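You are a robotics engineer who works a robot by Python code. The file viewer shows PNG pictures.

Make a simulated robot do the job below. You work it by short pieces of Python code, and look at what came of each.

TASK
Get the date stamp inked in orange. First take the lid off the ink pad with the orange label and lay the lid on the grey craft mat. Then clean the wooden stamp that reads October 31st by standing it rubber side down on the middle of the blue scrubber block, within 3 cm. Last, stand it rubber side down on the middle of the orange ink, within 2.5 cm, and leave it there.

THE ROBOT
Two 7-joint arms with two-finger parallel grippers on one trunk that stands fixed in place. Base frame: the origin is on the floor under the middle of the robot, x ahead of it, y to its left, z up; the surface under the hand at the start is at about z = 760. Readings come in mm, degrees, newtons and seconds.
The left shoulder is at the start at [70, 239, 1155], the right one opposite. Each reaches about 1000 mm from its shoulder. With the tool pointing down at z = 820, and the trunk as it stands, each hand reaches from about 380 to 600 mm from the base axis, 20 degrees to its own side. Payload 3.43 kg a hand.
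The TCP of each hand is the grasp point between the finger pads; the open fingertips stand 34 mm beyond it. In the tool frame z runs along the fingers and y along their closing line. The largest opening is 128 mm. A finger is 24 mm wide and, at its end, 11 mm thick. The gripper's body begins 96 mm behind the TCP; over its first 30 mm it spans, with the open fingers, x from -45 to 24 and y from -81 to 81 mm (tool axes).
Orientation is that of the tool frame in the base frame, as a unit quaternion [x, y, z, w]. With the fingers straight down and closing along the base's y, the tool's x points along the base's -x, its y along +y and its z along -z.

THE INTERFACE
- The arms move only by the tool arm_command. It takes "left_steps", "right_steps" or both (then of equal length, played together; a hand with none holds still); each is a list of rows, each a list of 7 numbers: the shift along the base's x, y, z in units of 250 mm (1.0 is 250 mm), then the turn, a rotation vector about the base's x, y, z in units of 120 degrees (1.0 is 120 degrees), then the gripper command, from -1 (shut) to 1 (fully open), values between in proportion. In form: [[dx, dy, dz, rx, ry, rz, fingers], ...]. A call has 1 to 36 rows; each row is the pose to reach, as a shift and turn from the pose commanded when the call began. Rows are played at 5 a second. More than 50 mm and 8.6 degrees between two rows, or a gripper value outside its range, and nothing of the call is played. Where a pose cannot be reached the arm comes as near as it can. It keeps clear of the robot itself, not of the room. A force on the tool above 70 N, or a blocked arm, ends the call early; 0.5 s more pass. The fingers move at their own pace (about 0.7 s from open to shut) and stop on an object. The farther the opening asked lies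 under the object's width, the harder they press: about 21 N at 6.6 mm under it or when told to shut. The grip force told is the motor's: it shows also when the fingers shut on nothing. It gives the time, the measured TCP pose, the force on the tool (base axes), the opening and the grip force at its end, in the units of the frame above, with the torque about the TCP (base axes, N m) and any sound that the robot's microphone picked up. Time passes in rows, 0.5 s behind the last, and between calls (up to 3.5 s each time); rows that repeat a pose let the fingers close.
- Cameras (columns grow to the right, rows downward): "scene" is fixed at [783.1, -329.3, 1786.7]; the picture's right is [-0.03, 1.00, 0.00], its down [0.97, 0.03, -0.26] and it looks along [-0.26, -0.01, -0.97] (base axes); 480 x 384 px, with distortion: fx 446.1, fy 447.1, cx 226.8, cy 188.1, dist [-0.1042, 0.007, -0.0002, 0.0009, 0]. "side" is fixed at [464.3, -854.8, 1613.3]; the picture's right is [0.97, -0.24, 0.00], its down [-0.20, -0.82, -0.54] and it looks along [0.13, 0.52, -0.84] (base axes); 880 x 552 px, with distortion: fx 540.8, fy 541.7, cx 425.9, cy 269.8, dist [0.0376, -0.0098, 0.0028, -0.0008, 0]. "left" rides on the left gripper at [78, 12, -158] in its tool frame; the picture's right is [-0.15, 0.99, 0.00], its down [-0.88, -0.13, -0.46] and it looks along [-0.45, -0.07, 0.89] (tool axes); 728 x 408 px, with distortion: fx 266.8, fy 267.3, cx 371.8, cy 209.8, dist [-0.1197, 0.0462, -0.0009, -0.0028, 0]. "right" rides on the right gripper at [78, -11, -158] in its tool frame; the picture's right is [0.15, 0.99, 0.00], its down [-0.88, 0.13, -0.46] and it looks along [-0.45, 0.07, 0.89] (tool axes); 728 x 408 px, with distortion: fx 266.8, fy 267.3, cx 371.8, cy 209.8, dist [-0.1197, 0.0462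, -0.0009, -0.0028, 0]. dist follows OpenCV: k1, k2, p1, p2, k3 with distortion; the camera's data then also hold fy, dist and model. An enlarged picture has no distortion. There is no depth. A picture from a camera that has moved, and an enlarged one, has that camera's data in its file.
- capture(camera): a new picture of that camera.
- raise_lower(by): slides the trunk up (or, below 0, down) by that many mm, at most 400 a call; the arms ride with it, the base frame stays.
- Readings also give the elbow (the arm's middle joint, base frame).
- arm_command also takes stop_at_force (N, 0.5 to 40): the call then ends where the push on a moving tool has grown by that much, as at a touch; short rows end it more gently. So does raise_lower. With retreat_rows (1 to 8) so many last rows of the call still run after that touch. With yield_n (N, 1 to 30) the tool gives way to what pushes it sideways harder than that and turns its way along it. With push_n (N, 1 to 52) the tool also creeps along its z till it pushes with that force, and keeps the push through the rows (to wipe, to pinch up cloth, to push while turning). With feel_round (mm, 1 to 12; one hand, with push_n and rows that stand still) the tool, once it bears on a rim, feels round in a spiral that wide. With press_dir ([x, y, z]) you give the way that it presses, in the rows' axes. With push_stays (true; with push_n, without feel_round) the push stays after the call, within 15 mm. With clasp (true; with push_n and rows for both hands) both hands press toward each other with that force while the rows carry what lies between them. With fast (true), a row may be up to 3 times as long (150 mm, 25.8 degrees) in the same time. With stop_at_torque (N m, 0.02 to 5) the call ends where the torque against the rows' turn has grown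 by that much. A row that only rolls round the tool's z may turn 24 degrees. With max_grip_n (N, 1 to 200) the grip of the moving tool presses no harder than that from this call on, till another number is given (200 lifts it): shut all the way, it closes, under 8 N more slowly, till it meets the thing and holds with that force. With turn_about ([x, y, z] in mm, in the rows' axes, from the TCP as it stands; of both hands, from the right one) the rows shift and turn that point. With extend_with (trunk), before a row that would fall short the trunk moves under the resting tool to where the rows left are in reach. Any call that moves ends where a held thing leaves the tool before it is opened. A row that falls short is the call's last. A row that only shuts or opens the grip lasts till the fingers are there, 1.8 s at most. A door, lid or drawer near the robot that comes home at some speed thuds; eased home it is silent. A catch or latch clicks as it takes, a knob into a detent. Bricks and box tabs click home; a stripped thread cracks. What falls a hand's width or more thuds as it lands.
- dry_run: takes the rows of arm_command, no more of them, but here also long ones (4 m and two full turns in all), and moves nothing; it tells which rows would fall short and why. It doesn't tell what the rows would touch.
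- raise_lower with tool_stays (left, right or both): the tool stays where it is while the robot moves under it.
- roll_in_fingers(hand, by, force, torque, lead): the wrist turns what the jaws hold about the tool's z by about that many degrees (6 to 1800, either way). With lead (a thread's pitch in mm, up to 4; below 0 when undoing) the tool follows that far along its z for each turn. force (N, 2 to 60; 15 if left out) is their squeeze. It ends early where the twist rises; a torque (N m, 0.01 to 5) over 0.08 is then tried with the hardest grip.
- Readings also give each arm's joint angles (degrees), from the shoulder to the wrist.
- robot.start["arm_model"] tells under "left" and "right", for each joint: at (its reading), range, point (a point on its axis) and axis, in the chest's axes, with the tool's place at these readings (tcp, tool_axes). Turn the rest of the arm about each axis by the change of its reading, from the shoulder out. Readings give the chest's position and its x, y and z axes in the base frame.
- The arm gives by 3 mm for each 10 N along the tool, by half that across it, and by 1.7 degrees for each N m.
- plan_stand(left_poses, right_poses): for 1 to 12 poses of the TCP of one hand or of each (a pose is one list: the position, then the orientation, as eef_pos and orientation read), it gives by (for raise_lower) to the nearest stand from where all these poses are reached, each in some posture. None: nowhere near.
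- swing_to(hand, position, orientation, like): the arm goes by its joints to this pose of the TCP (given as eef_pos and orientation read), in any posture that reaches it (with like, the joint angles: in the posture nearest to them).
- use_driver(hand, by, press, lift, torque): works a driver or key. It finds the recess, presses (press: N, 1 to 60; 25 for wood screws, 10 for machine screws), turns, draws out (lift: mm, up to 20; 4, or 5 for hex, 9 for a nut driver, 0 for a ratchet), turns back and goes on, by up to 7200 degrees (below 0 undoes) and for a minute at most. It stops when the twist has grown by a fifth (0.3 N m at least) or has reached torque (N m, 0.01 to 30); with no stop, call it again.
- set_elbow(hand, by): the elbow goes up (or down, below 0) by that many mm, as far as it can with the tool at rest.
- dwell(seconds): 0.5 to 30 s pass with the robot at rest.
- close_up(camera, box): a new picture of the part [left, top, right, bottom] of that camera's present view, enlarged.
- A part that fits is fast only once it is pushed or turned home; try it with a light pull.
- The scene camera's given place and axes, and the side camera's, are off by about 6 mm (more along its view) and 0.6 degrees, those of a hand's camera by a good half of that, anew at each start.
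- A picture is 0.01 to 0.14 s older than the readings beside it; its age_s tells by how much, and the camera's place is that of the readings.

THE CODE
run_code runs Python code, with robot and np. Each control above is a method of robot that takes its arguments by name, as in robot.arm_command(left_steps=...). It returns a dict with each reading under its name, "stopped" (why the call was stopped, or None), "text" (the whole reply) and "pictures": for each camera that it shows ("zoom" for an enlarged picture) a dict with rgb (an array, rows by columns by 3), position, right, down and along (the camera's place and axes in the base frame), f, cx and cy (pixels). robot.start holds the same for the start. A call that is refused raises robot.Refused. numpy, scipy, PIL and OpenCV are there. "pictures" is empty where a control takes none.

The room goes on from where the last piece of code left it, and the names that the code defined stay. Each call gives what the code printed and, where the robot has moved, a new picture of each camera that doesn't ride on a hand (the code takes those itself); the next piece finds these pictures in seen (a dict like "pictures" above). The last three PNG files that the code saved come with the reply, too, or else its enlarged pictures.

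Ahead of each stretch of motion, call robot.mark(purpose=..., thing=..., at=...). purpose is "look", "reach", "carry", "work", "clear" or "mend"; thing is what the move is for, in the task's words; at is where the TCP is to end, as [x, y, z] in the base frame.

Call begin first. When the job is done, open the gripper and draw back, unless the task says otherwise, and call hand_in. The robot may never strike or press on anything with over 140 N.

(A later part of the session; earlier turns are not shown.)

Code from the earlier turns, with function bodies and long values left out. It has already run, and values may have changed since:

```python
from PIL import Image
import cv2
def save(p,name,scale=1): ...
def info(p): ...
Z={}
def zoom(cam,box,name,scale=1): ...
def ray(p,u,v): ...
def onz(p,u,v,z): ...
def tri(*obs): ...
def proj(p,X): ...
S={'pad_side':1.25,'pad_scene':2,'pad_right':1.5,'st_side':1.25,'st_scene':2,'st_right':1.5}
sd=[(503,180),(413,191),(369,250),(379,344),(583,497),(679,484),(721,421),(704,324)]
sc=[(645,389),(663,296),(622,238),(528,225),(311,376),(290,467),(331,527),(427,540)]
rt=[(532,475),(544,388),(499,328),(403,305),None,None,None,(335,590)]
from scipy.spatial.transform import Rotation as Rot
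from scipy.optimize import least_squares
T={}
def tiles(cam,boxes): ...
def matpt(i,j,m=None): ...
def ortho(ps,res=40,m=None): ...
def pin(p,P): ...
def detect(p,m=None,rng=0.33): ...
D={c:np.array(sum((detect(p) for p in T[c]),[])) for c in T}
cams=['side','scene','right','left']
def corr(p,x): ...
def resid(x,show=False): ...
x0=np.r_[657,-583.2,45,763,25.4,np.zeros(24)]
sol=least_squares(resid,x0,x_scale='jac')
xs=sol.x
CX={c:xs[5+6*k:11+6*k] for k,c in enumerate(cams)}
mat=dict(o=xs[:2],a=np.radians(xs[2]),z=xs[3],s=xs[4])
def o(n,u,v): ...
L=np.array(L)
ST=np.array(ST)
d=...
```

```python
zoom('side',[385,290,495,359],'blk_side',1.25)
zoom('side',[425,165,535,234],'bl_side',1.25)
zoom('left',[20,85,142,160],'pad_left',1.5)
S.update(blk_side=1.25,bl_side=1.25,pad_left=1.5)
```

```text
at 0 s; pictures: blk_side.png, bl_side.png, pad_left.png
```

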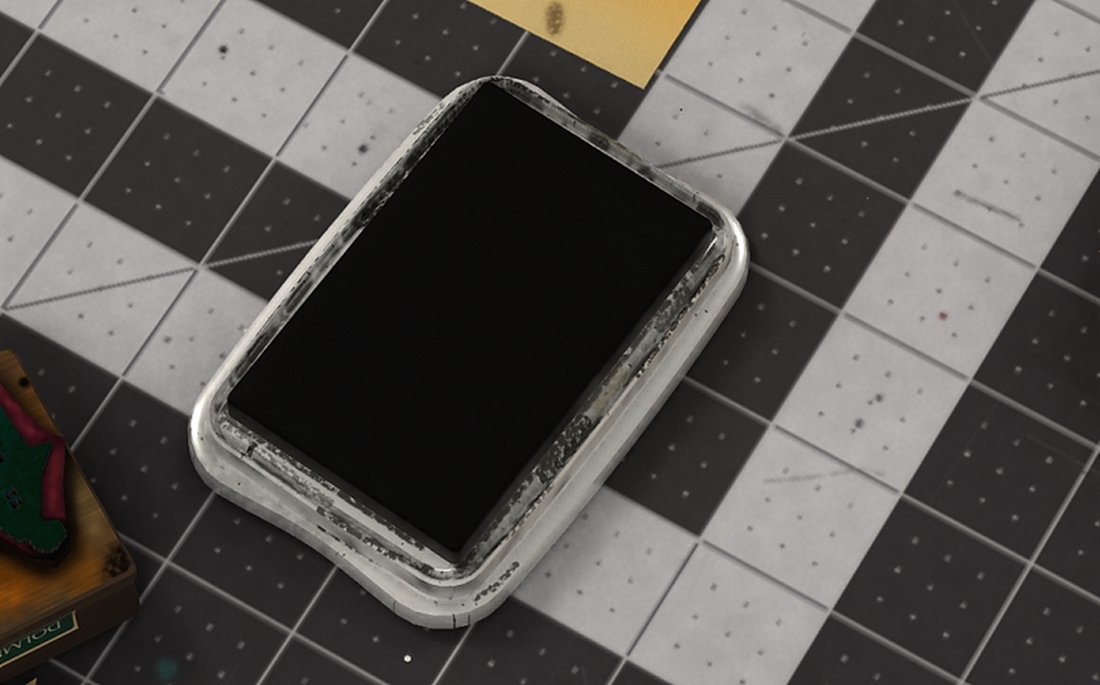

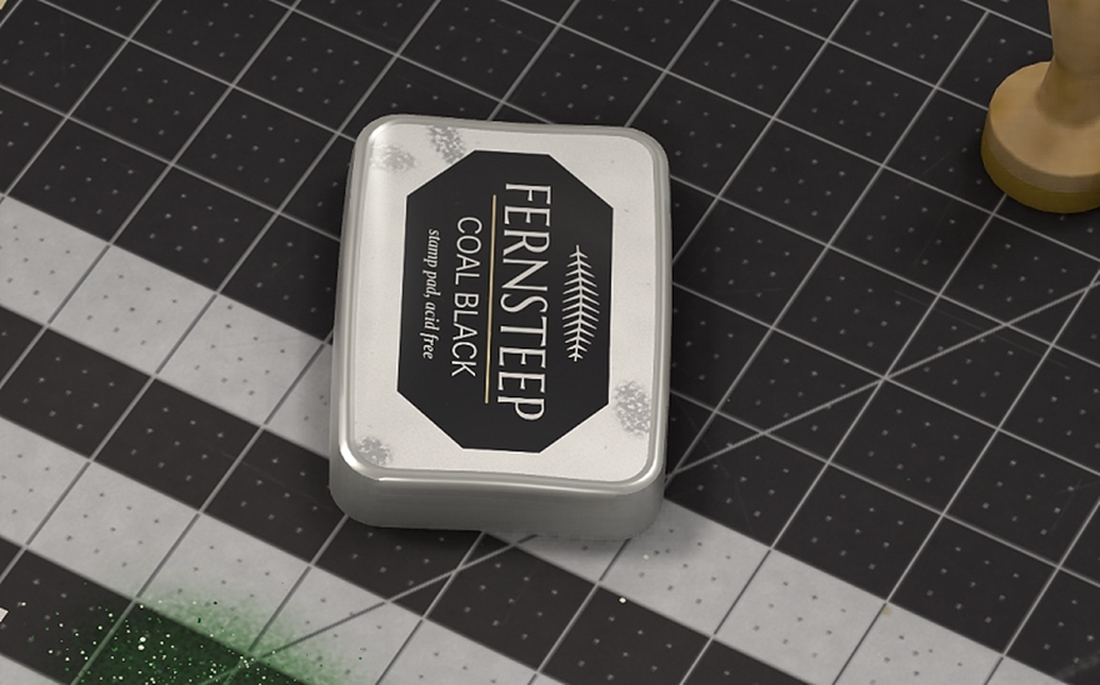

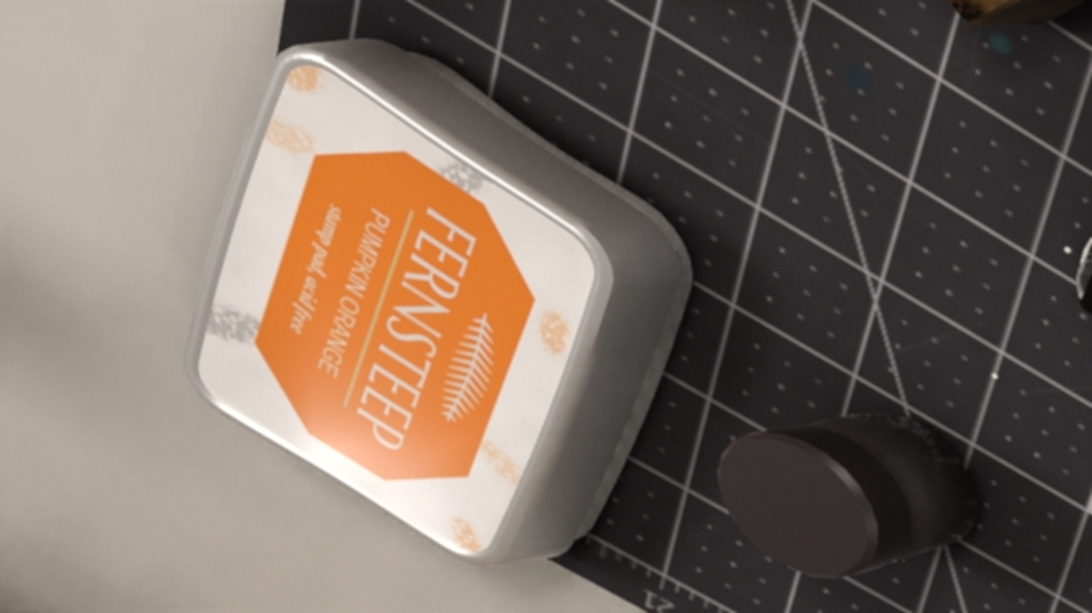

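```python
zoom('side',[400,200,880,552],'ob_side',1.25)
zoom('scene',[0,130,260,384],'ob_scene',2.2)
zoom('left',[0,100,330,408],'ob_left',1.6)
S.update(ob_side=1.25,ob_scene=2.2,ob_left=1.6)
```

```text
at 0 s; pictures: ob_side.png, ob_scene.png, ob_left.png
```

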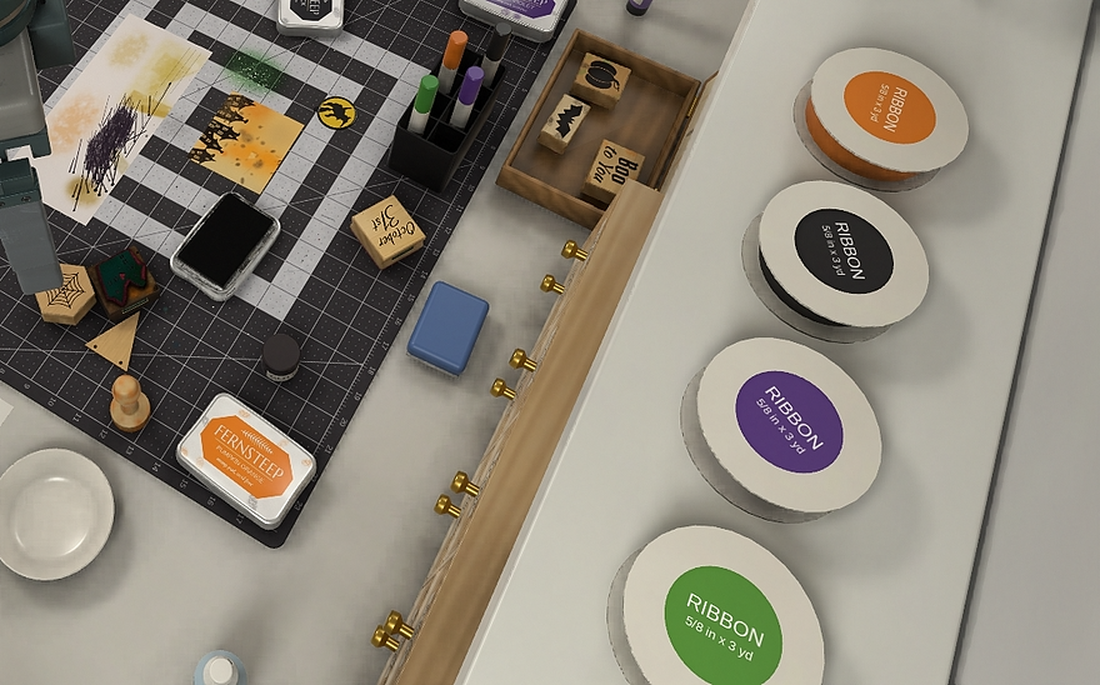

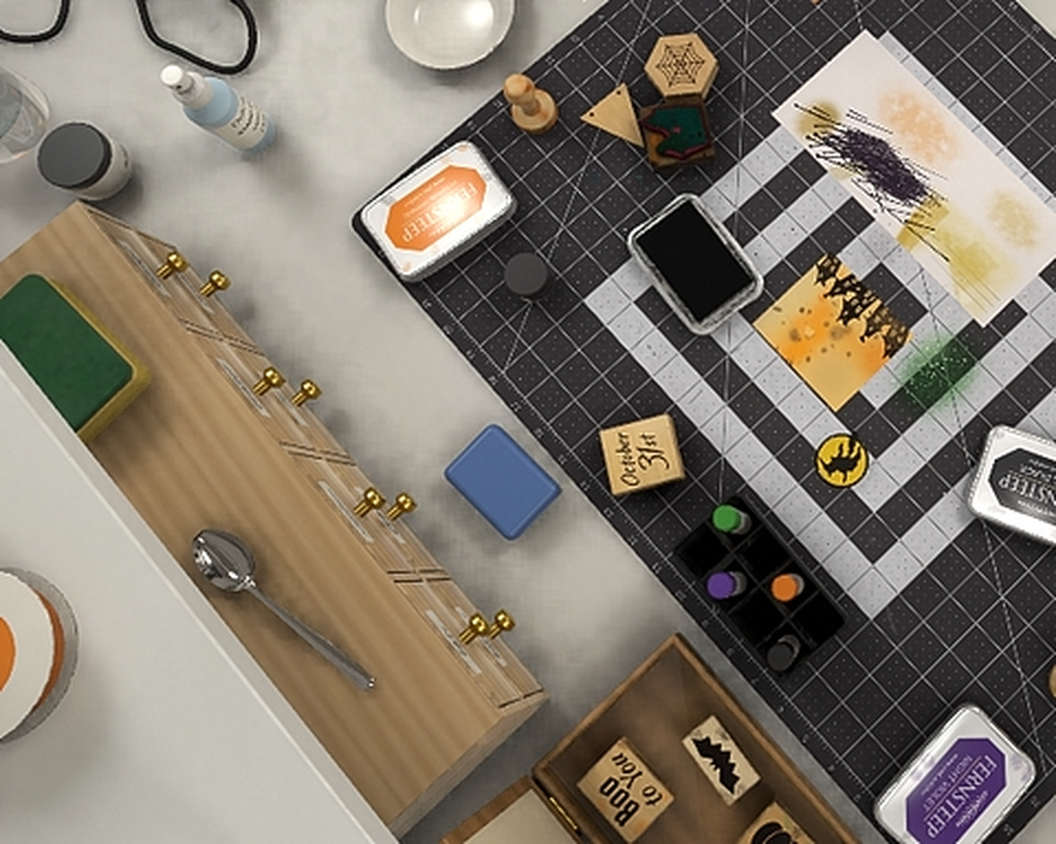

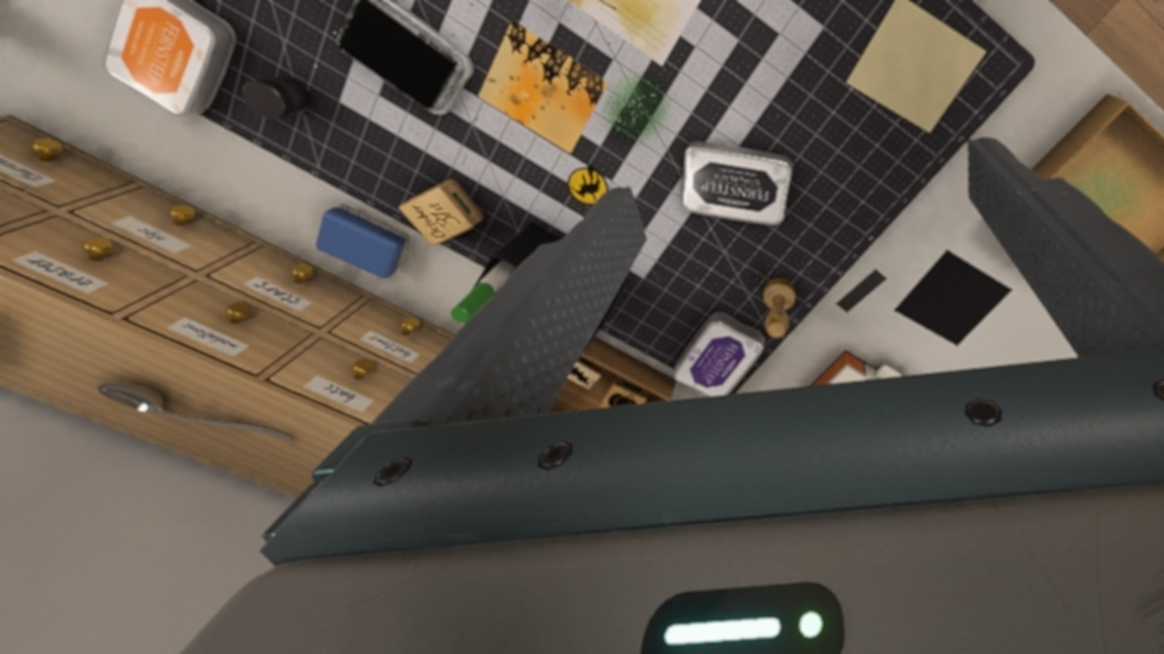

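```python
e1=np.array([1,1,0])/2**.5; e2=np.array([-1,1,0])/2**.5
def mc(X): d=np.array(X)-np.r_[mat['o'],0]; return np.array([d@e1,d@e2,d[2]])
pts={'green':((429,82),(727,518)),'purple':((476,73),(720,584)),'orange':((459,37),(785,587)),'black':((503,29),(782,655)),
'knob_up4':((569,250),(479,625)),'knob_lo4':((548,284),(505,621)),'knob_up3':((517,359),(373,498)),'knob_lo3':((498,388),(405,503)),
'knob_up2':((459,483),(272,377)),'chest_corner':((629,179),(499,706)),'handle':((126,387),(517,88)),'bottle':((219,668),(172,76)),'glit':((281,351),(526,273))}
for k,(a,b) in pts.items():
    X,e=tri(o('ob_side',*a),o('ob_scene',*b)); print(k,X,np.array(e),mc(X))
# shelf edge: intersect planes
for z in (1150,1200,1250,1300):
    print(z,[mc(onz(*o('ob_side',*a),z)) for a in [(748,0),(455,684)]],[mc(onz(*o('ob_scene',*a),z)) for a in [(0,342),(400,843)]])
# lid outline
lc=L.mean(0); al=np.radians(-50.9); ul=np.array([np.cos(al),np.sin(al),0]); vl=np.array([-np.sin(al),np.cos(al),0])
for n,pp,z in [('pad_scene',[(400,240),(270,535),(690,260),(570,530)],782),('pad_side',[(640,207),(348,185)],782),('pad_side',[(440,490),(735,505)],768),('pad_scene',[(590,540),(706,262)],768)]:
    for a in pp:
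        X=onz(*o(n,*a),z)-lc; print(n,round(X@ul,1),round(X@vl,1))
SC=[]
for a,b in zip([(622,340),(778,408),(688,618),(527,543)],[(460,455),(312,603),(105,398),(243,252)]):
    X,e=tri(o('st_side',*a),o('st_scene',*b));print(X,np.array(e));SC.append(X)
SC=np.array(SC);print(SC.mean(0),mc(SC.mean(0)),mc(ST.mean(0)),mc(lc))
def Q(yaw,tilt=0,tdir=0):
    R=Rot.from_euler('z',yaw,degrees=True)*Rot.from_quat([0,1,0,0])
    if tilt:
        t=np.radians(tdir); R=Rot.from_rotvec(np.radians(tilt)*np.array([np.sin(t),-np.cos(t),0]))*R
    return R
for name,P,yaws in [('lid',[542,-642,806],[-51,39,-141]),('stamp',[713,-481,808],[16,-74,106]),('scrub',[733,-577,830],[16,-45,-74])]:
    for y in yaws:
        r=robot.plan_stand(right_poses=[list(P)+Q(y).as_quat().tolist()]); print(name,y,r['text'])
```

```text
green [ 756.4 -409.9  893.8] [0.1 0.1] [196.8  55.3 893.8]
purple [ 795.7 -412.   896.6] [0.7 0.7] [223.   26.  896.6]
orange [ 796.1 -372.9  895.7] [0.5 0.5] [250.9  53.5 895.7]
black [ 835.4 -373.2  895.1] [1. 1.] [278.5  25.4 895.1]
knob_up4 [ 825.2 -564.8  853.2] [0.2 0.2] [ 135.8 -102.8  853.2]
knob_lo4 [ 825.6 -564.6  787.8] [0.2 0.2] [ 136.2 -102.9  787.8]
knob_up3 [ 749.8 -639.8  854.8] [0.4 0.4] [  29.5 -102.5  854.8]
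knob_lo3 [ 750.4 -639.7  789.2] [0.2 0.2] [  30.  -102.9  789.2]
knob_up2 [ 675.  -714.9  855.1] [0.2 0.2] [ -76.5 -102.8  855.1]
chest_corner [ 869.5 -537.6  902.4] [2.1 2.1] [ 186.4 -114.9  902.4]
handle [ 462.3 -581.1  826.8] [0.2 0.2] [-132.3  142.3  826.8]
bottle [ 483.  -791.7  894. ] [0.8 0.8] [-266.6  -21.3  894. ]
glit [ 589.5 -570.3  795.2] [0.1 0.1] [-34.8  59.9 795.2]
1150 [array([ 153.9, -113.2, 1150. ]), array([-246.4, -114.3, 1150. ])] [array([ -61.4, -119.2, 1150. ]), array([ 223.3, -117.5, 1150. ])]
1200 [array([ 101.9, -106.9, 1200. ]), array([-255.4, -107.9, 1200. ])] [array([ -35. , -102.2, 1200. ]), array([ 227.1, -100.7, 1200. ])]
1250 [array([  50. , -100.6, 1250. ]), array([-264.4, -101.5, 1250. ])] [array([  -8.6,  -85.2, 1250. ]), array([ 230.9,  -83.8, 1250. ])]
1300 [array([  -1.9,  -94.3, 1300. ]), array([-273.3,  -95.1, 1300. ])] [array([  17.8,  -68.2, 1300. ]), array([ 234.6,  -66.9, 1300. ])]
pad_scene -3.4 -34.6
pad_scene 49.7 0.8
pad_scene -47.3 4.0
pad_scene 2.1 35.7
pad_side 0.4 34.0
pad_side -50.8 1.1
pad_side -0.3 -34.1
pad_side 49.3 -0.4
pad_scene 1.3 35.0
pad_scene -49.0 1.0
[ 739.1 -539.5  780.1] [0.5 0.5]
[ 769.8 -567.   781.9] [0.6 0.6]
[ 729.3 -613.4  781.3] [0.3 0.3]
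[ 698.  -586.9  783. ] [1.1 1.1]
[ 734.  -576.7  781.6] [ 62.9 -46.8 781.6] [115.6  35.8 788. ] [-119.5   42.7  783.7]
lid -51 by: -100.0
lid 39 by: -100.0
lid -141 by: -100.0
stamp 16 by: -100.0
stamp -74 by: -100.0
stamp 106 by: -100.0
scrub 16 by: None
scrub -45 by: None
scrub -74 by: None
at 0 s; pictures: scene, side
```

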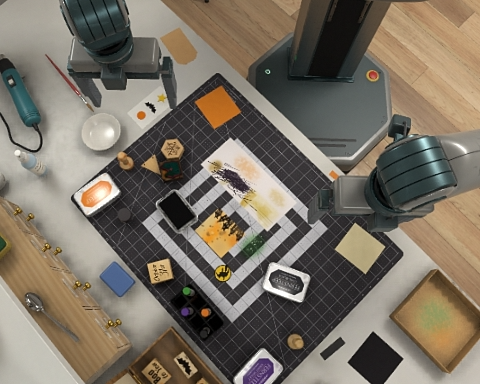

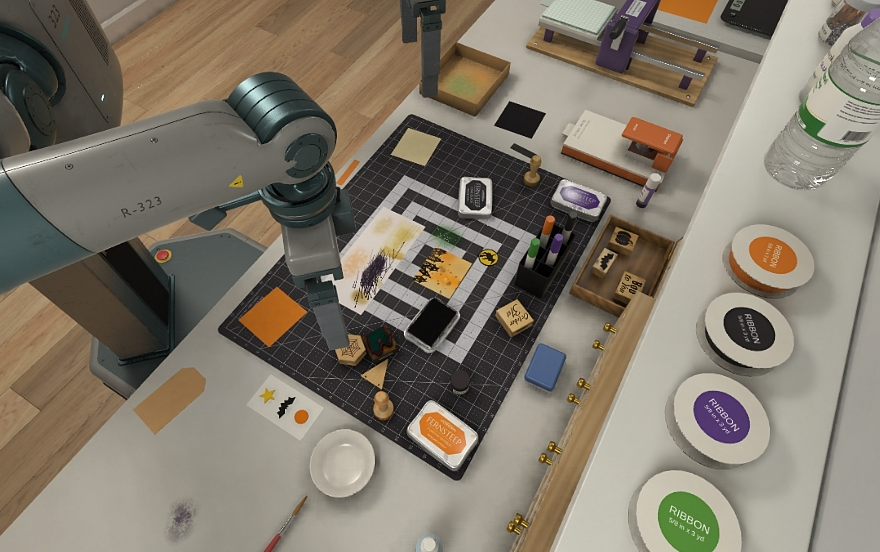

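```python
cur=dict(robot.start)
def pose(): return np.array(cur['right_eef_pos'],float),Rot.from_quat(cur['right_orientation'])
def G(mm): return float(np.clip(mm/64-1,-1,1))
def row(P,R,g,ref=None):
    p0,r0=ref or pose()
    return list((np.array(P)-p0)/250)+list(np.degrees((R*r0.inv()).as_rotvec())/120)+[g]
print(Q(16,15,16).apply([0,0,1]).round(2).tolist())
def dry(ps):
    r=robot.dry_run(right_steps=[row(P,R,0.5) for P,R in ps]); print(r['text']); return r
for t in (15,20,25):
    print('tilt',t)
    ps=[([542,-642,860],Q(-51)),([542,-642,806],Q(-51)),([542,-642,900],Q(-51)),([385,-264,880],Q(45)),([385,-264,802],Q(45)),([385,-264,880],Q(45)),
        ([705,-483,870],Q(16,t,16)),([705,-483,804],Q(16,t,16)),([705,-483,860],Q(16,t,16)),([728,-572,860],Q(-45,t,-45)),([728,-572,820],Q(-45,t,-45)),([728,-572,870],Q(-45,t,-45)),([537,-636,870],Q(-51,t,-51)),([537,-636,818],Q(-51,t,-51))]
    dry(ps)
    print(robot.plan_stand(right_poses=[list(ps[k][0])+ps[k][1].as_quat().tolist() for k in (1,4,7,10,13)])['text'])
```

```text
[0.25, 0.07, -0.97]
tilt 15
right hand would fall short: row 11 (row 11: joint 1, 2 at its end (1 is at the shoulder); short by 24.0 mm and 0.0 degrees; another posture of the arm reaches the last pose; with extend_with the robot looks for a place from which the rows are in reach)
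by: -100.0
tilt 20
right hand would fall short: row 11 (row 11: joint 1, 2 at its end (1 is at the shoulder); short by 11.0 mm and 0.0 degrees; another posture of the arm reaches the last pose; with extend_with the robot looks for a place from which the rows are in reach)
by: -100.0
tilt 25
every row is in reach
by: -100.0
at 0 s; pictures: scene, side
```

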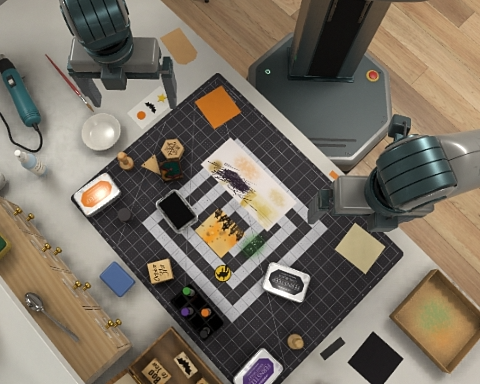

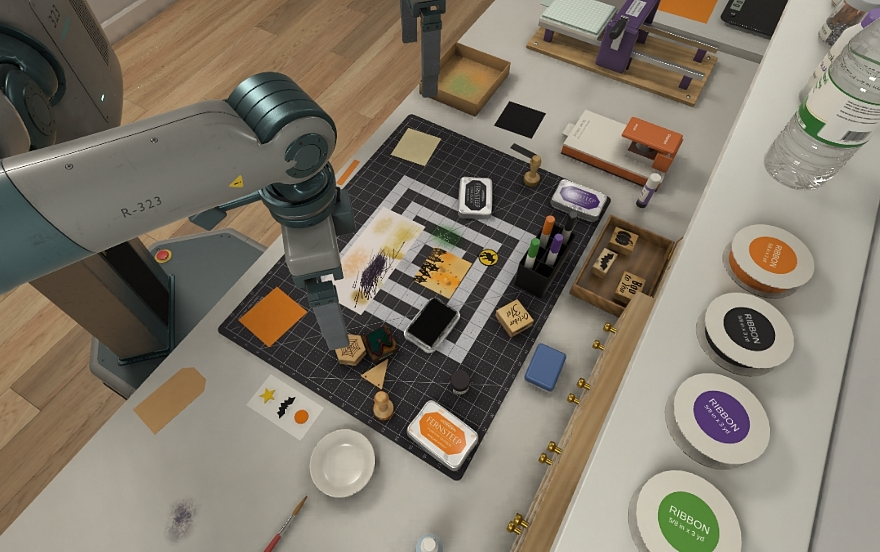

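```python
from scipy.interpolate import PchipInterpolator
from scipy.spatial.transform import Slerp
def show(r):
    cur.update(r)
    print('stopped:',r['stopped'],'| t',r['time_s'],'pos',r['right_eef_pos'],'q',r['right_orientation'],'F',r['right_ft_force'],'gap',r['right_finger_gap'],'grip',r['right_grasp_force'],'joints',r['right_joint angles'],'elbow',r['right_elbow'])
    for k in r:
        if 'sound' in k or 'heard' in k: print(k,r[k])
gcmd=1.0
def plan(wps,v=38,w=7.0,g=None,grange=(0,1),ease=True):
    """smooth rows through waypoints [(P,R),...]"""
    p0,r0=pose(); P=np.array([p0]+[np.array(a,float) for a,_ in wps]); R=Rot.concatenate([r0]+[b for _,b in wps])
    seg=[max(np.linalg.norm(P[k+1]-P[k])/v,np.degrees((R[k+1]*R[k].inv()).magnitude())/w,1e-3) for k in range(len(P)-1)]
    s=np.r_[0,np.cumsum(seg)]; f=PchipInterpolator(s,P); sl=Slerp(s,R)
    n=int(np.ceil(s[-1]))+(2 if ease else 0)
    while True:
        wt=np.ones(n)
        if ease and n>=4: wt[0]=.45;wt[1]=.8;wt[-1]=.3;wt[-2]=.65
        u=np.cumsum(wt)/wt.sum(); t=np.clip(u*s[-1],0,s[-1]); PP=f(t); RR=sl(t)
        dp=np.linalg.norm(np.diff(np.vstack([p0,PP]),axis=0),axis=1).max(); A=Rot.concatenate([r0,RR]); dr=np.degrees((A[1:]*A[:-1].inv()).magnitude()).max()
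        if dp<48 and dr<8.3: break
        n+=1
    g1=gcmd if g is None else g
    gs=gcmd+(g1-gcmd)*np.clip((u-grange[0])/(grange[1]-grange[0]),0,1)
    return [row(PP[k],RR[k],float(gs[k])) for k in range(n)]
def run(rows,**kw):
    global gcmd
    r=robot.arm_command(right_steps=[[float(x) for x in q] for q in rows],**kw); gcmd=rows[-1][6]; show(r); return r
robot.mark(purpose='reach',thing='lid of the ink pad with the orange label',at=[542,-642,806])
show(robot.raise_lower(by=-100))
r=run(plan([([525,-622,915],Q(-44)),([541.8,-642.4,850],Q(-50.9))],g=G(90)))
print(r['text'])
h1=robot.capture(camera='right')['pictures']['right']; save(h1,'h1.png',1.5)
zoom('right',[250,130,500,270],'h1_right',1.5); S['h1_right']=1.5
```

```text
stopped: None | t 1.8 pos [424.6, -508.4, 968.0] q [0.0, 1.0, 0.0, 0.0] F [0.4, 0.3, -0.5] gap 128.2 grip 0.1 joints [-0.8, 116.6, 3.1, 116.4, 114.9, -80.2, 25.1] elbow [106.1, -621.0, 1249.1]
stopped: None | t 4.5 pos [541.1, -642.9, 847.8] q [0.43, 0.903, 0.001, -0.001] F [0.8, -0.4, 0.8] gap 89.6 grip 0.2 joints [-35.9, 120.3, 8.8, 83.7, 120.4, -64.8, 49.7] elbow [227.5, -606.5, 1215.8]
time_s: 4.5
left_eef_pos: [630.5, -123.8, 973.4]
left_orientation: [-0.001, 1.0, 0.001, -0.001]
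left_ft_force: [-0.2, 0.3, 0.1]
left_torque: [-0.01, -0.02, -0.02]
left_finger_gap: 128.1
left_grasp_force: 0.1
left_joint angles: [91.1, -6.8, -63.5, 65.5, 79.3, -114.2, 70.3]
left_elbow: [493.5, 162.3, 1074.5]
right_eef_pos: [541.1, -642.9, 847.8]
right_orientation: [0.43, 0.903, 0.001, -0.001]
right_ft_force: [0.8, -0.4, 0.8]
right_torque: [0.04, 0.01, -0.01]
right_finger_gap: 89.6
right_grasp_force: 0.2
right_joint angles: [-35.9, 120.3, 8.8, 83.7, 120.4, -64.8, 49.7]
right_elbow: [227.5, -606.5, 1215.8]
right joints allow a turn about the tool's z of: [150.0, -220.0]
trunk travel left (down, up): [-535.0, 405.0]
chest position: [5.4, -2.0, 1054.9]
chest axes: [[1.0, 0.0, -0.004], [0.0, 1.0, 0.0026], [0.004, -0.0026, 1.0]]
at 5 s; pictures: scene, side, h1.png, h1_right.png
```

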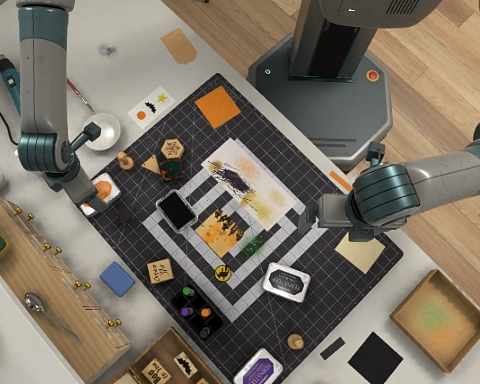

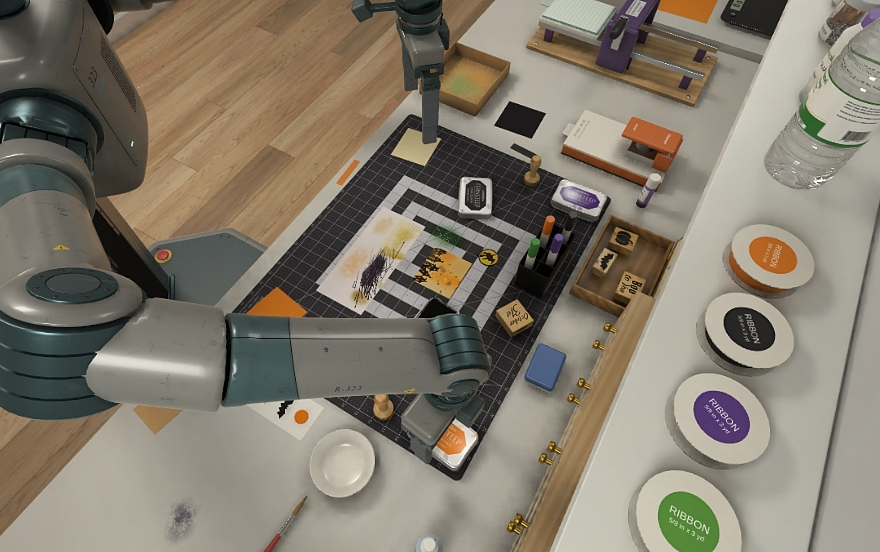

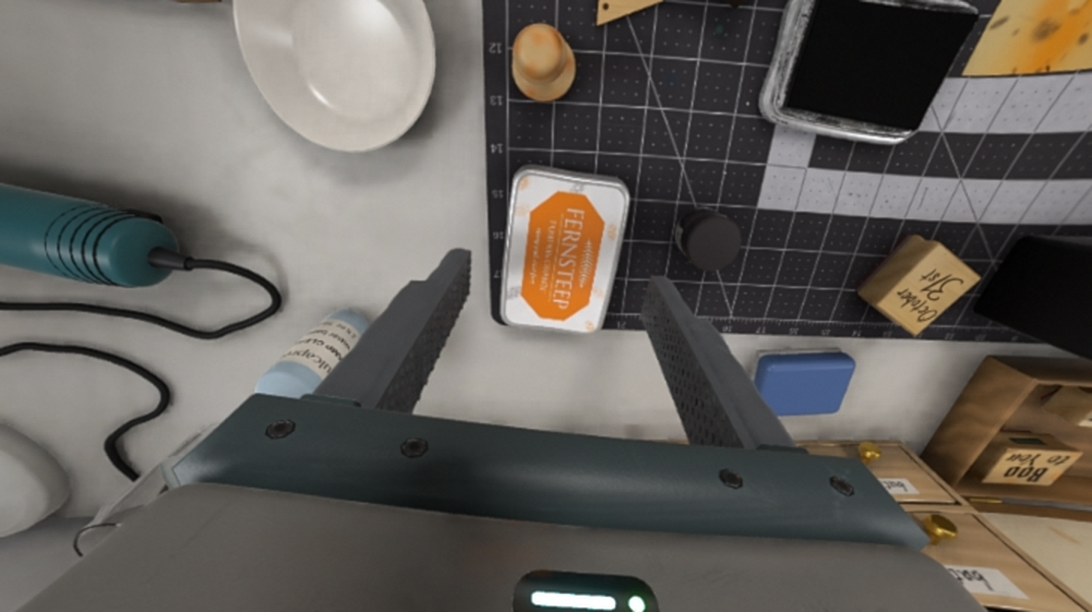

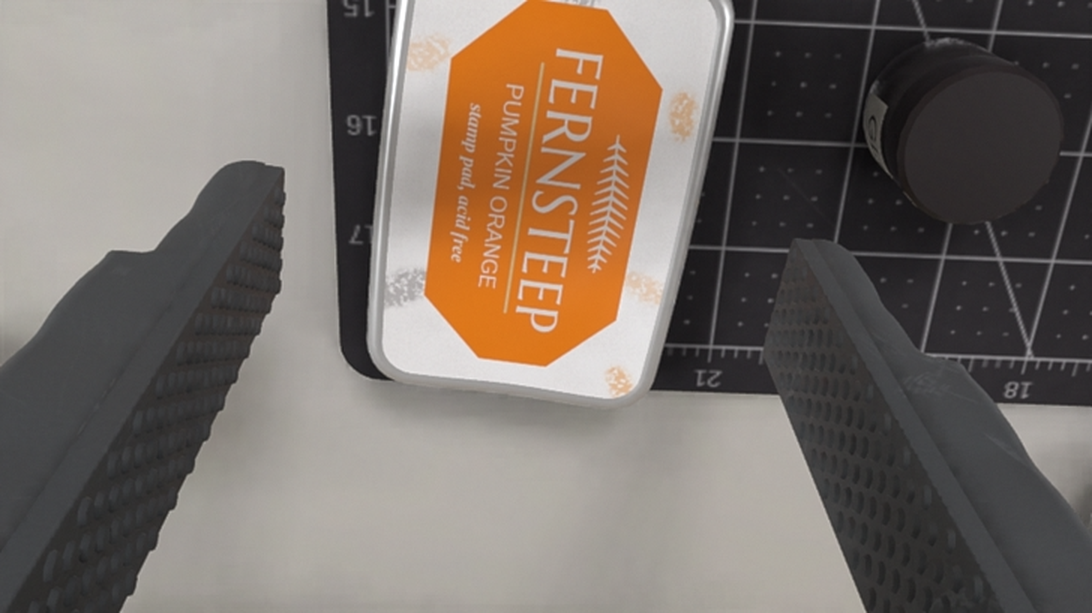

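```python
VIEWS=[(c,T[c][0],D[c]) for c in cams]
def addview():
    ps=[robot.close_up(camera='right',box=b)['pictures']['zoom'] for b in ([[x,y,x+260,y+146] for x in (30,235,440) for y in (0,110)])]
    d=np.array(sum((detect(corr(p,CX['right']),rng=.25) for p in ps),[])); print('n',len(d)); VIEWS.append(('right',ps[0],d))
def refit():
    global xs,CX,mat
    def resid(x,show=False):
        m=dict(o=x[:2],a=np.radians(x[2]),z=x[3],s=x[4]); r=[[(x[3]-762)/3,(x[4]-25.4)/.05]]
        for k,c in enumerate(cams): r.append(x[5+6*k:11+6*k]/(np.array([3.5,3.5,7,.35,.35,.35])*(1 if k<2 else .55)))
        for n,(c,p,d) in enumerate(VIEWS):
            k=cams.index(c); xn=x[29+6*n:35+6*n]; r.append(xn/np.array([.5,.5,.5,.1,.1,.1]))
            q=corr(p,x[5+6*k:11+6*k]+xn); X=matpt(d[:,0],d[:,1],m)-q['position']
            e=np.stack([X@q['right'],X@q['down']],1)/(X@q['along'])[:,None]-d[:,2:]
            if show: print(c,np.round(x[5+6*k:11+6*k],2).tolist(),np.round(xn,2).tolist(),round(np.median(np.abs(e))*1000,3))
            e=e.ravel()/4e-4; r.append(np.sign(e)*np.sqrt(np.log1p(e*e)))
        return np.concatenate(r)
    x0=np.r_[xs,np.zeros(29+6*len(VIEWS)-len(xs))]
    sol=least_squares(resid,x0,x_scale='jac'); xs=sol.x; print(np.round(xs[:5],2).tolist(),np.round(np.sqrt(np.diag(np.linalg.inv(sol.jac.T@sol.jac)))[:5],2).tolist()); resid(xs,True)
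    CX={c:xs[5+6*k:11+6*k]+(xs[29+6*k:35+6*k] if k<2 else 0) for k,c in enumerate(cams)}
    mat=dict(o=xs[:2],a=np.radians(xs[2]),z=xs[3],s=xs[4])
addview(); refit()
L=np.array([tri(o('pad_side',*a),o('pad_scene',*b))[0] for a,b in zip(sd,sc)]); lc=L.mean(0); print('lid',lc)
H=np.array([onz(*o('h1_right',*a),lc[2]) for a in [(662,89),(451,60),(425,295),(616,320)]]); print(H,H.mean(0))
ST=np.array([tri(o('st_side',*a),o('st_scene',*b))[0] for a,b in zip([(467,42),(577,185),(437,261),(327,116)],[(882,412),(652,472),(607,257),(835,200)])]); print(ST.mean(0))
```

```text
n 16
[655.13, -587.7, 44.99, 765.74, 25.36] [0.87, 0.91, 0.11, 1.73, 0.04]
side [-2.69, 2.82, -5.12, -0.2, -0.01, -0.06] [-0.05, 0.06, -0.03, -0.02, -0.0, -0.01] 0.024
scene [0.02, -1.3, 7.82, -0.09, -0.07, 0.15] [0.0, -0.03, 0.04, -0.01, -0.01, 0.01] 0.032
right [-0.8, -1.08, -0.07, 0.04, -0.15, 0.13] [-0.22, 0.15, -0.46, 0.02, -0.03, 0.04] 0.057
left [2.38, -0.15, 1.82, 0.15, -0.29, -0.31] [0.16, -0.01, 0.03, 0.04, -0.08, -0.08] 0.077
right [-0.8, -1.08, -0.07, 0.04, -0.15, 0.13] [0.17, -0.23, 0.46, -0.01, -0.01, -0.0] 0.106
lid [ 540.6 -641.8  785. ]
[[ 540.8 -609.1  785. ]
 [ 508.5 -635.8  785. ]
 [ 540.5 -675.1  785. ]
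 [ 572.9 -648.7  785. ]] [ 540.7 -642.1  785. ]
[ 711.5 -481.   788.5]
at 5 s; pictures: 078_zoom.png, 079_zoom.png, 080_zoom.png
```

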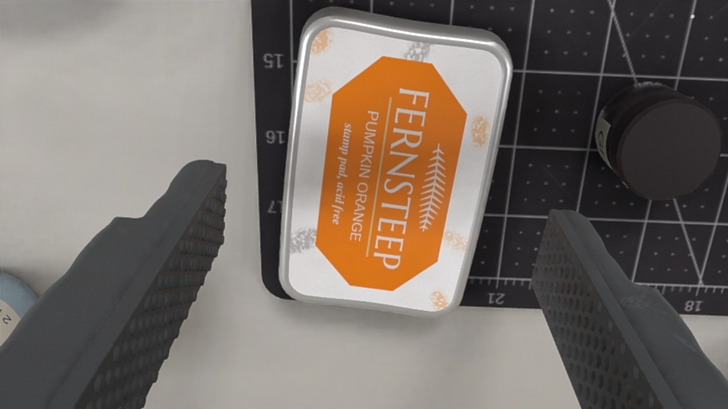

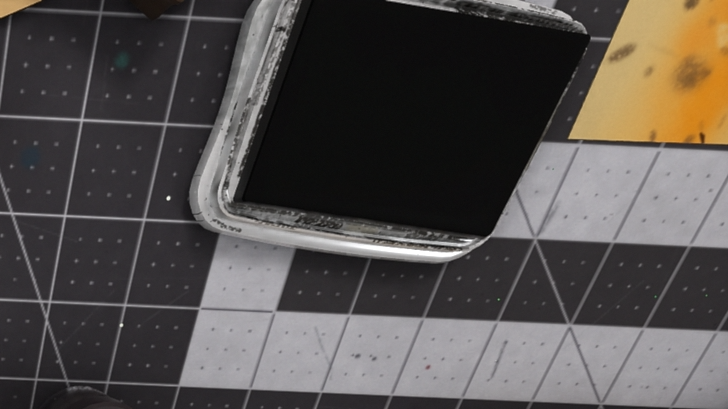

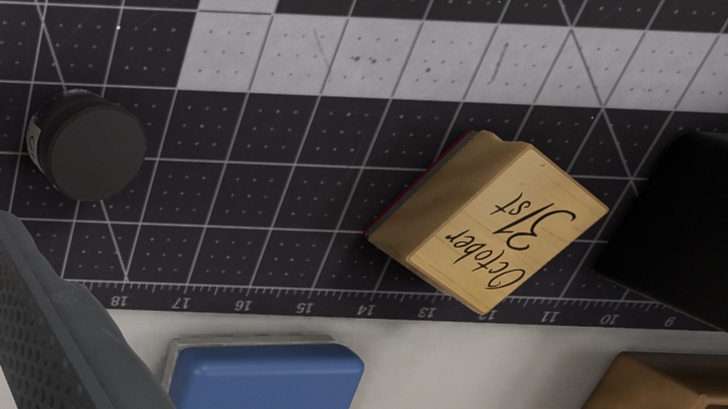

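```python
a=onz(*o('h1_right',284,167),813.8); b=onz(*o('h1_right',792,240),813.8); p0,r0=pose(); print(np.linalg.norm(a-b), r0.inv().apply(a-p0), r0.inv().apply(b-p0))
robot.mark(purpose='reach',thing='lid of the ink pad with the orange label',at=[540.7,-642,807])
rows=plan([([540.7,-642,807.3],Q(-50.9))],v=16)
rows+= [rows[-1][:6]+[-1.0]]
r=run(rows,max_grip_n=12)
zoom('right',[250,110,500,270],'h2_right',1.5)
zoom('left',[0,40,160,160],'h2_left',1.5)
```

```text
92.6655251018571 [  9.6 -47.   34. ] [ 9.1 45.6 34.1]
stopped: None | t 7.7 pos [540.6, -642.4, 807.2] q [0.431, 0.903, 0.0, 0.0] F [-0.3, 0.6, 1.5] gap 66.4 grip 12.5 joints [-40.9, 119.7, 9.7, 84.1, 119.3, -60.3, 50.6] elbow [236.6, -609.2, 1199.6]
at 8 s; pictures: scene, side, h2_right.png, h2_left.png
```

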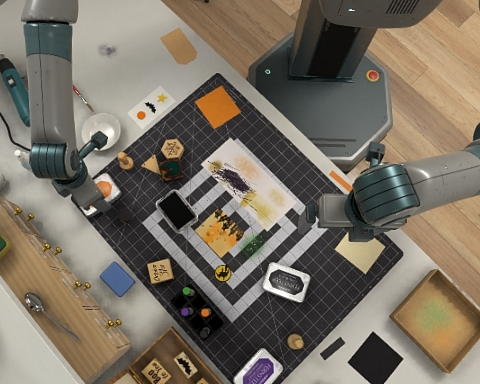

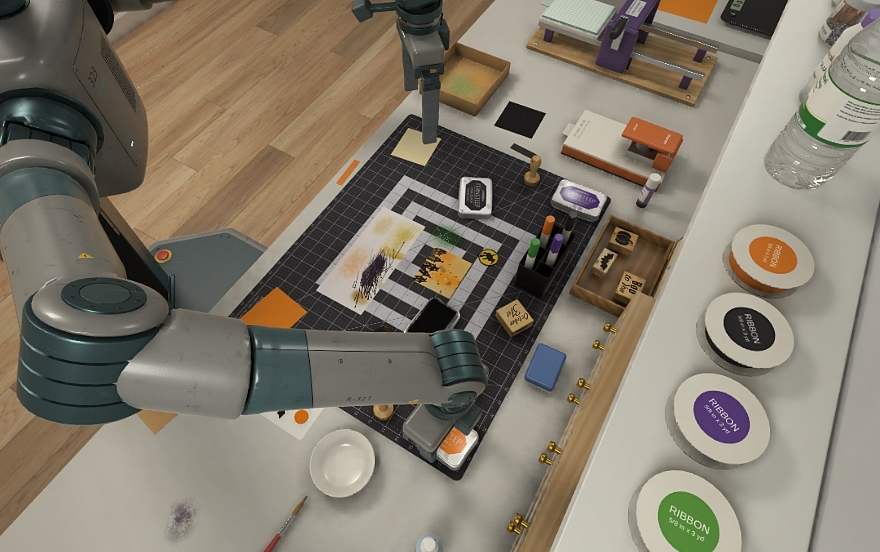

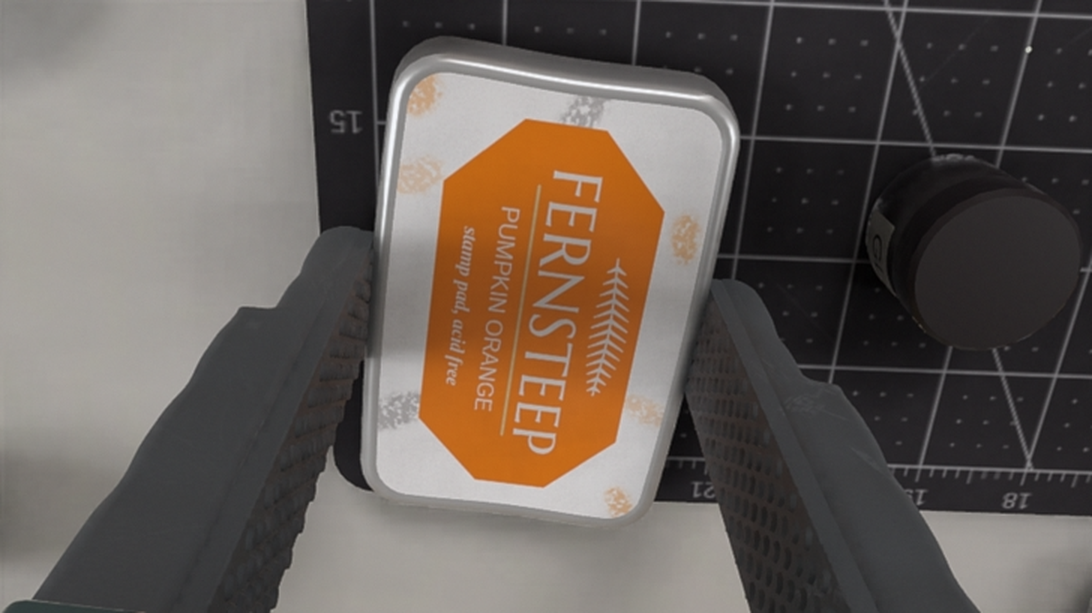

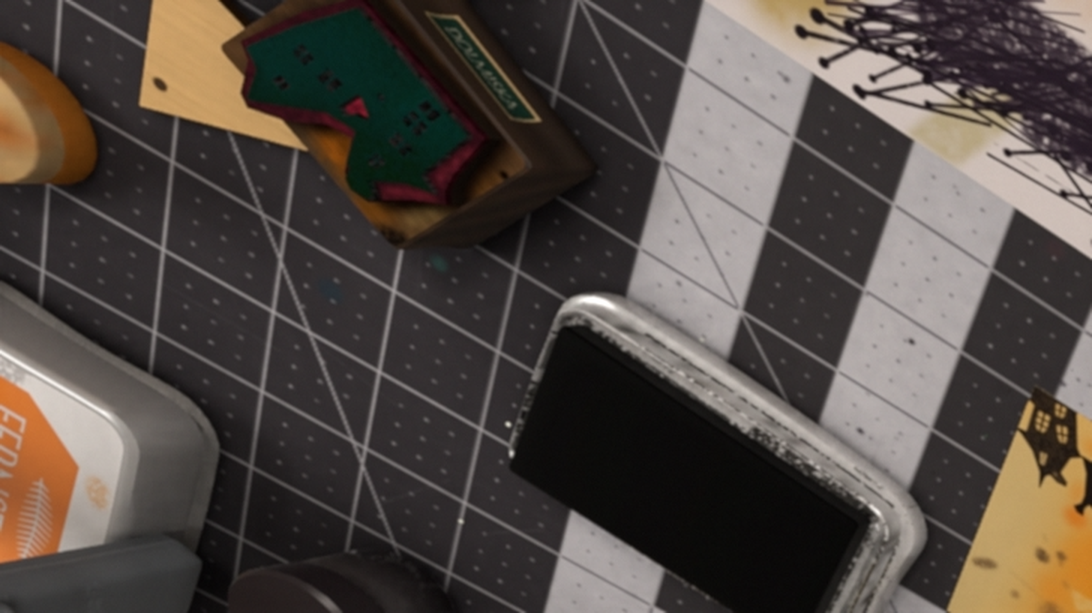

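```python
LP=matpt(25/25.36,420/25.36); print(LP)
robot.mark(purpose='carry',thing='lid of the ink pad with the orange label',at=[float(LP[0]),float(LP[1]),804])
p0,r0=pose()
r=run([row([540.7,-642.2,807.3+d],Q(-50.9),-1) for d in (2,6,12,20,30,40)])
zoom('right',[250,110,500,270],'h2_right',1.2)
zoom('left',[0,70,160,210],'h2_left',1.2)
```

```text
[ 376.  -273.   765.7]
stopped: None | t 10.1 pos [540.7, -639.6, 848.0] q [0.431, 0.903, 0.001, -0.001] F [0.0, -0.3, -0.2] gap 66.4 grip 13.0 joints [-35.3, 120.8, 8.1, 84.2, 120.8, -64.4, 50.0] elbow [225.6, -606.3, 1215.5]
at 10 s; pictures: scene, side, h2_right.png, h2_left.png
```

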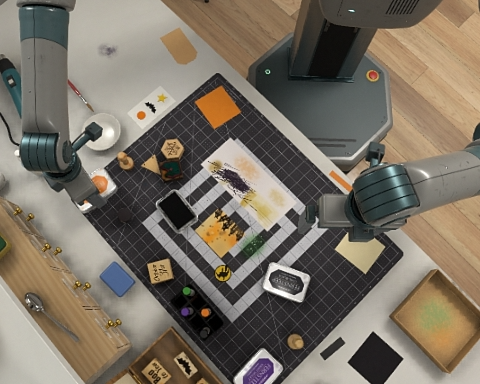

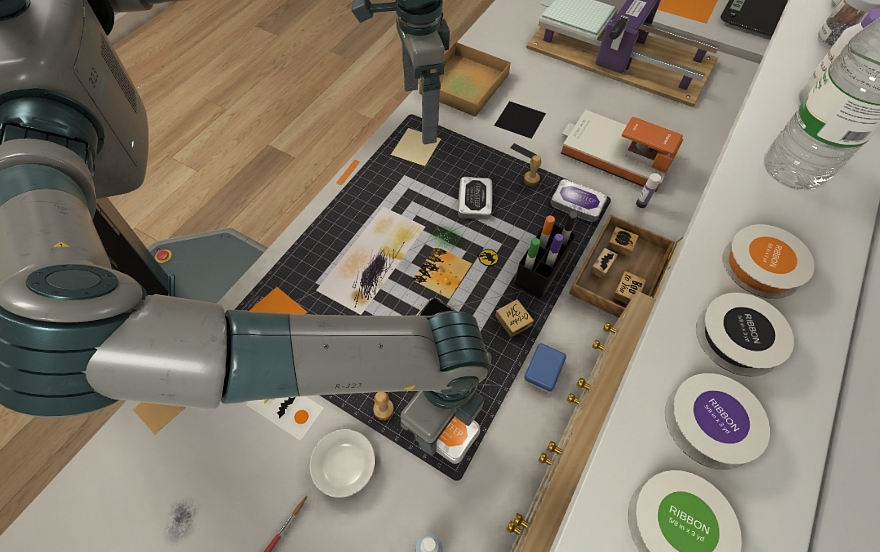

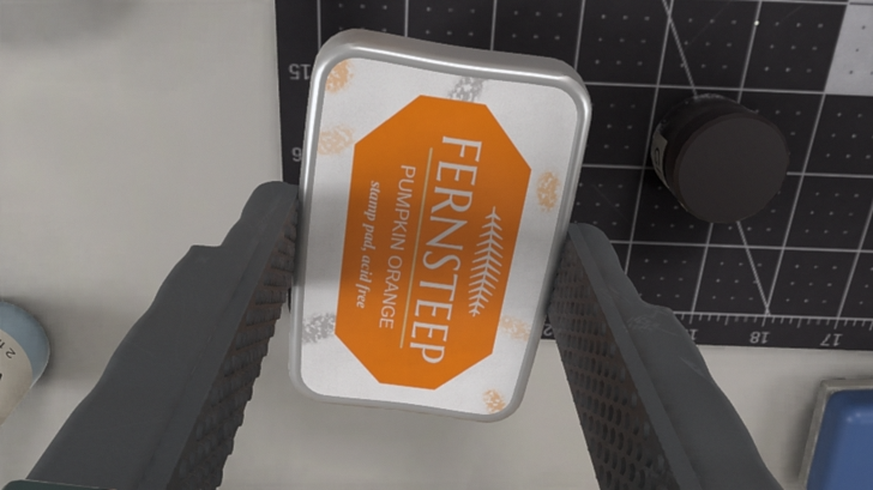

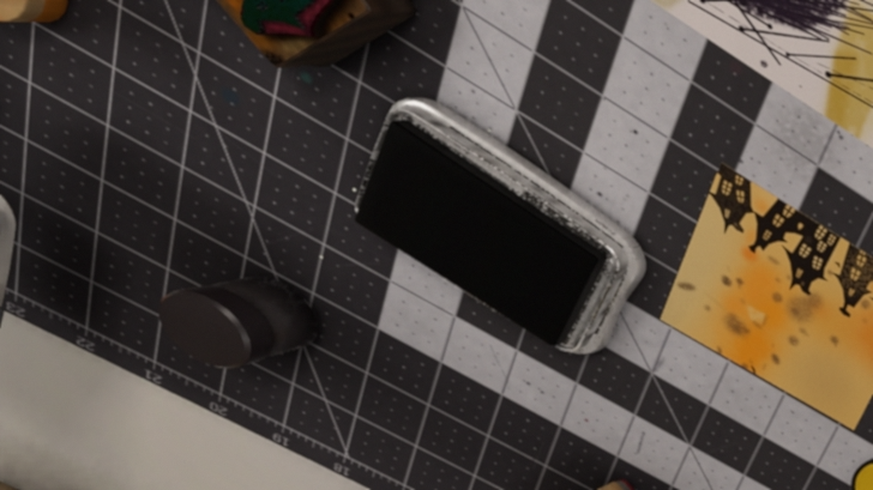

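```python
print(r['text'])
zoom('side',[390,400,520,482],'a_side',1.2)
zoom('scene',[57,162,137,226],'a_scene',2)
save(robot.capture(camera='left')['pictures']['left'],'l1.png',1.6)
```

```text
time_s: 10.1
left_eef_pos: [630.6, -123.9, 973.2]
left_orientation: [-0.001, 1.0, 0.001, -0.001]
left_ft_force: [-0.9, 0.1, -0.1]
left_torque: [0.01, 0.02, -0.03]
left_finger_gap: 128.1
left_grasp_force: 0.0
left_joint angles: [91.2, -6.8, -63.5, 65.4, 79.4, -114.3, 70.3]
left_elbow: [490.9, 156.5, 1077.5]
right_eef_pos: [540.7, -639.6, 848.0]
right_orientation: [0.431, 0.903, 0.001, -0.001]
right_ft_force: [0.0, -0.3, -0.2]
right_torque: [0.0, -0.01, -0.02]
right_finger_gap: 66.4
right_grasp_force: 13.0
right_joint angles: [-35.3, 120.8, 8.1, 84.2, 120.8, -64.4, 50.0]
right_elbow: [225.6, -606.3, 1215.5]
right joints allow a turn about the tool's z of: [150.0, -220.0]
trunk travel left (down, up): [-535.0, 405.0]
chest position: [4.6, -1.9, 1055.4]
chest axes: [[1.0, 0.0, -0.0041], [0.0, 1.0, 0.0026], [0.0041, -0.0026, 1.0]]
at 10 s; pictures: a_side.png, a_scene.png, l1.png
```

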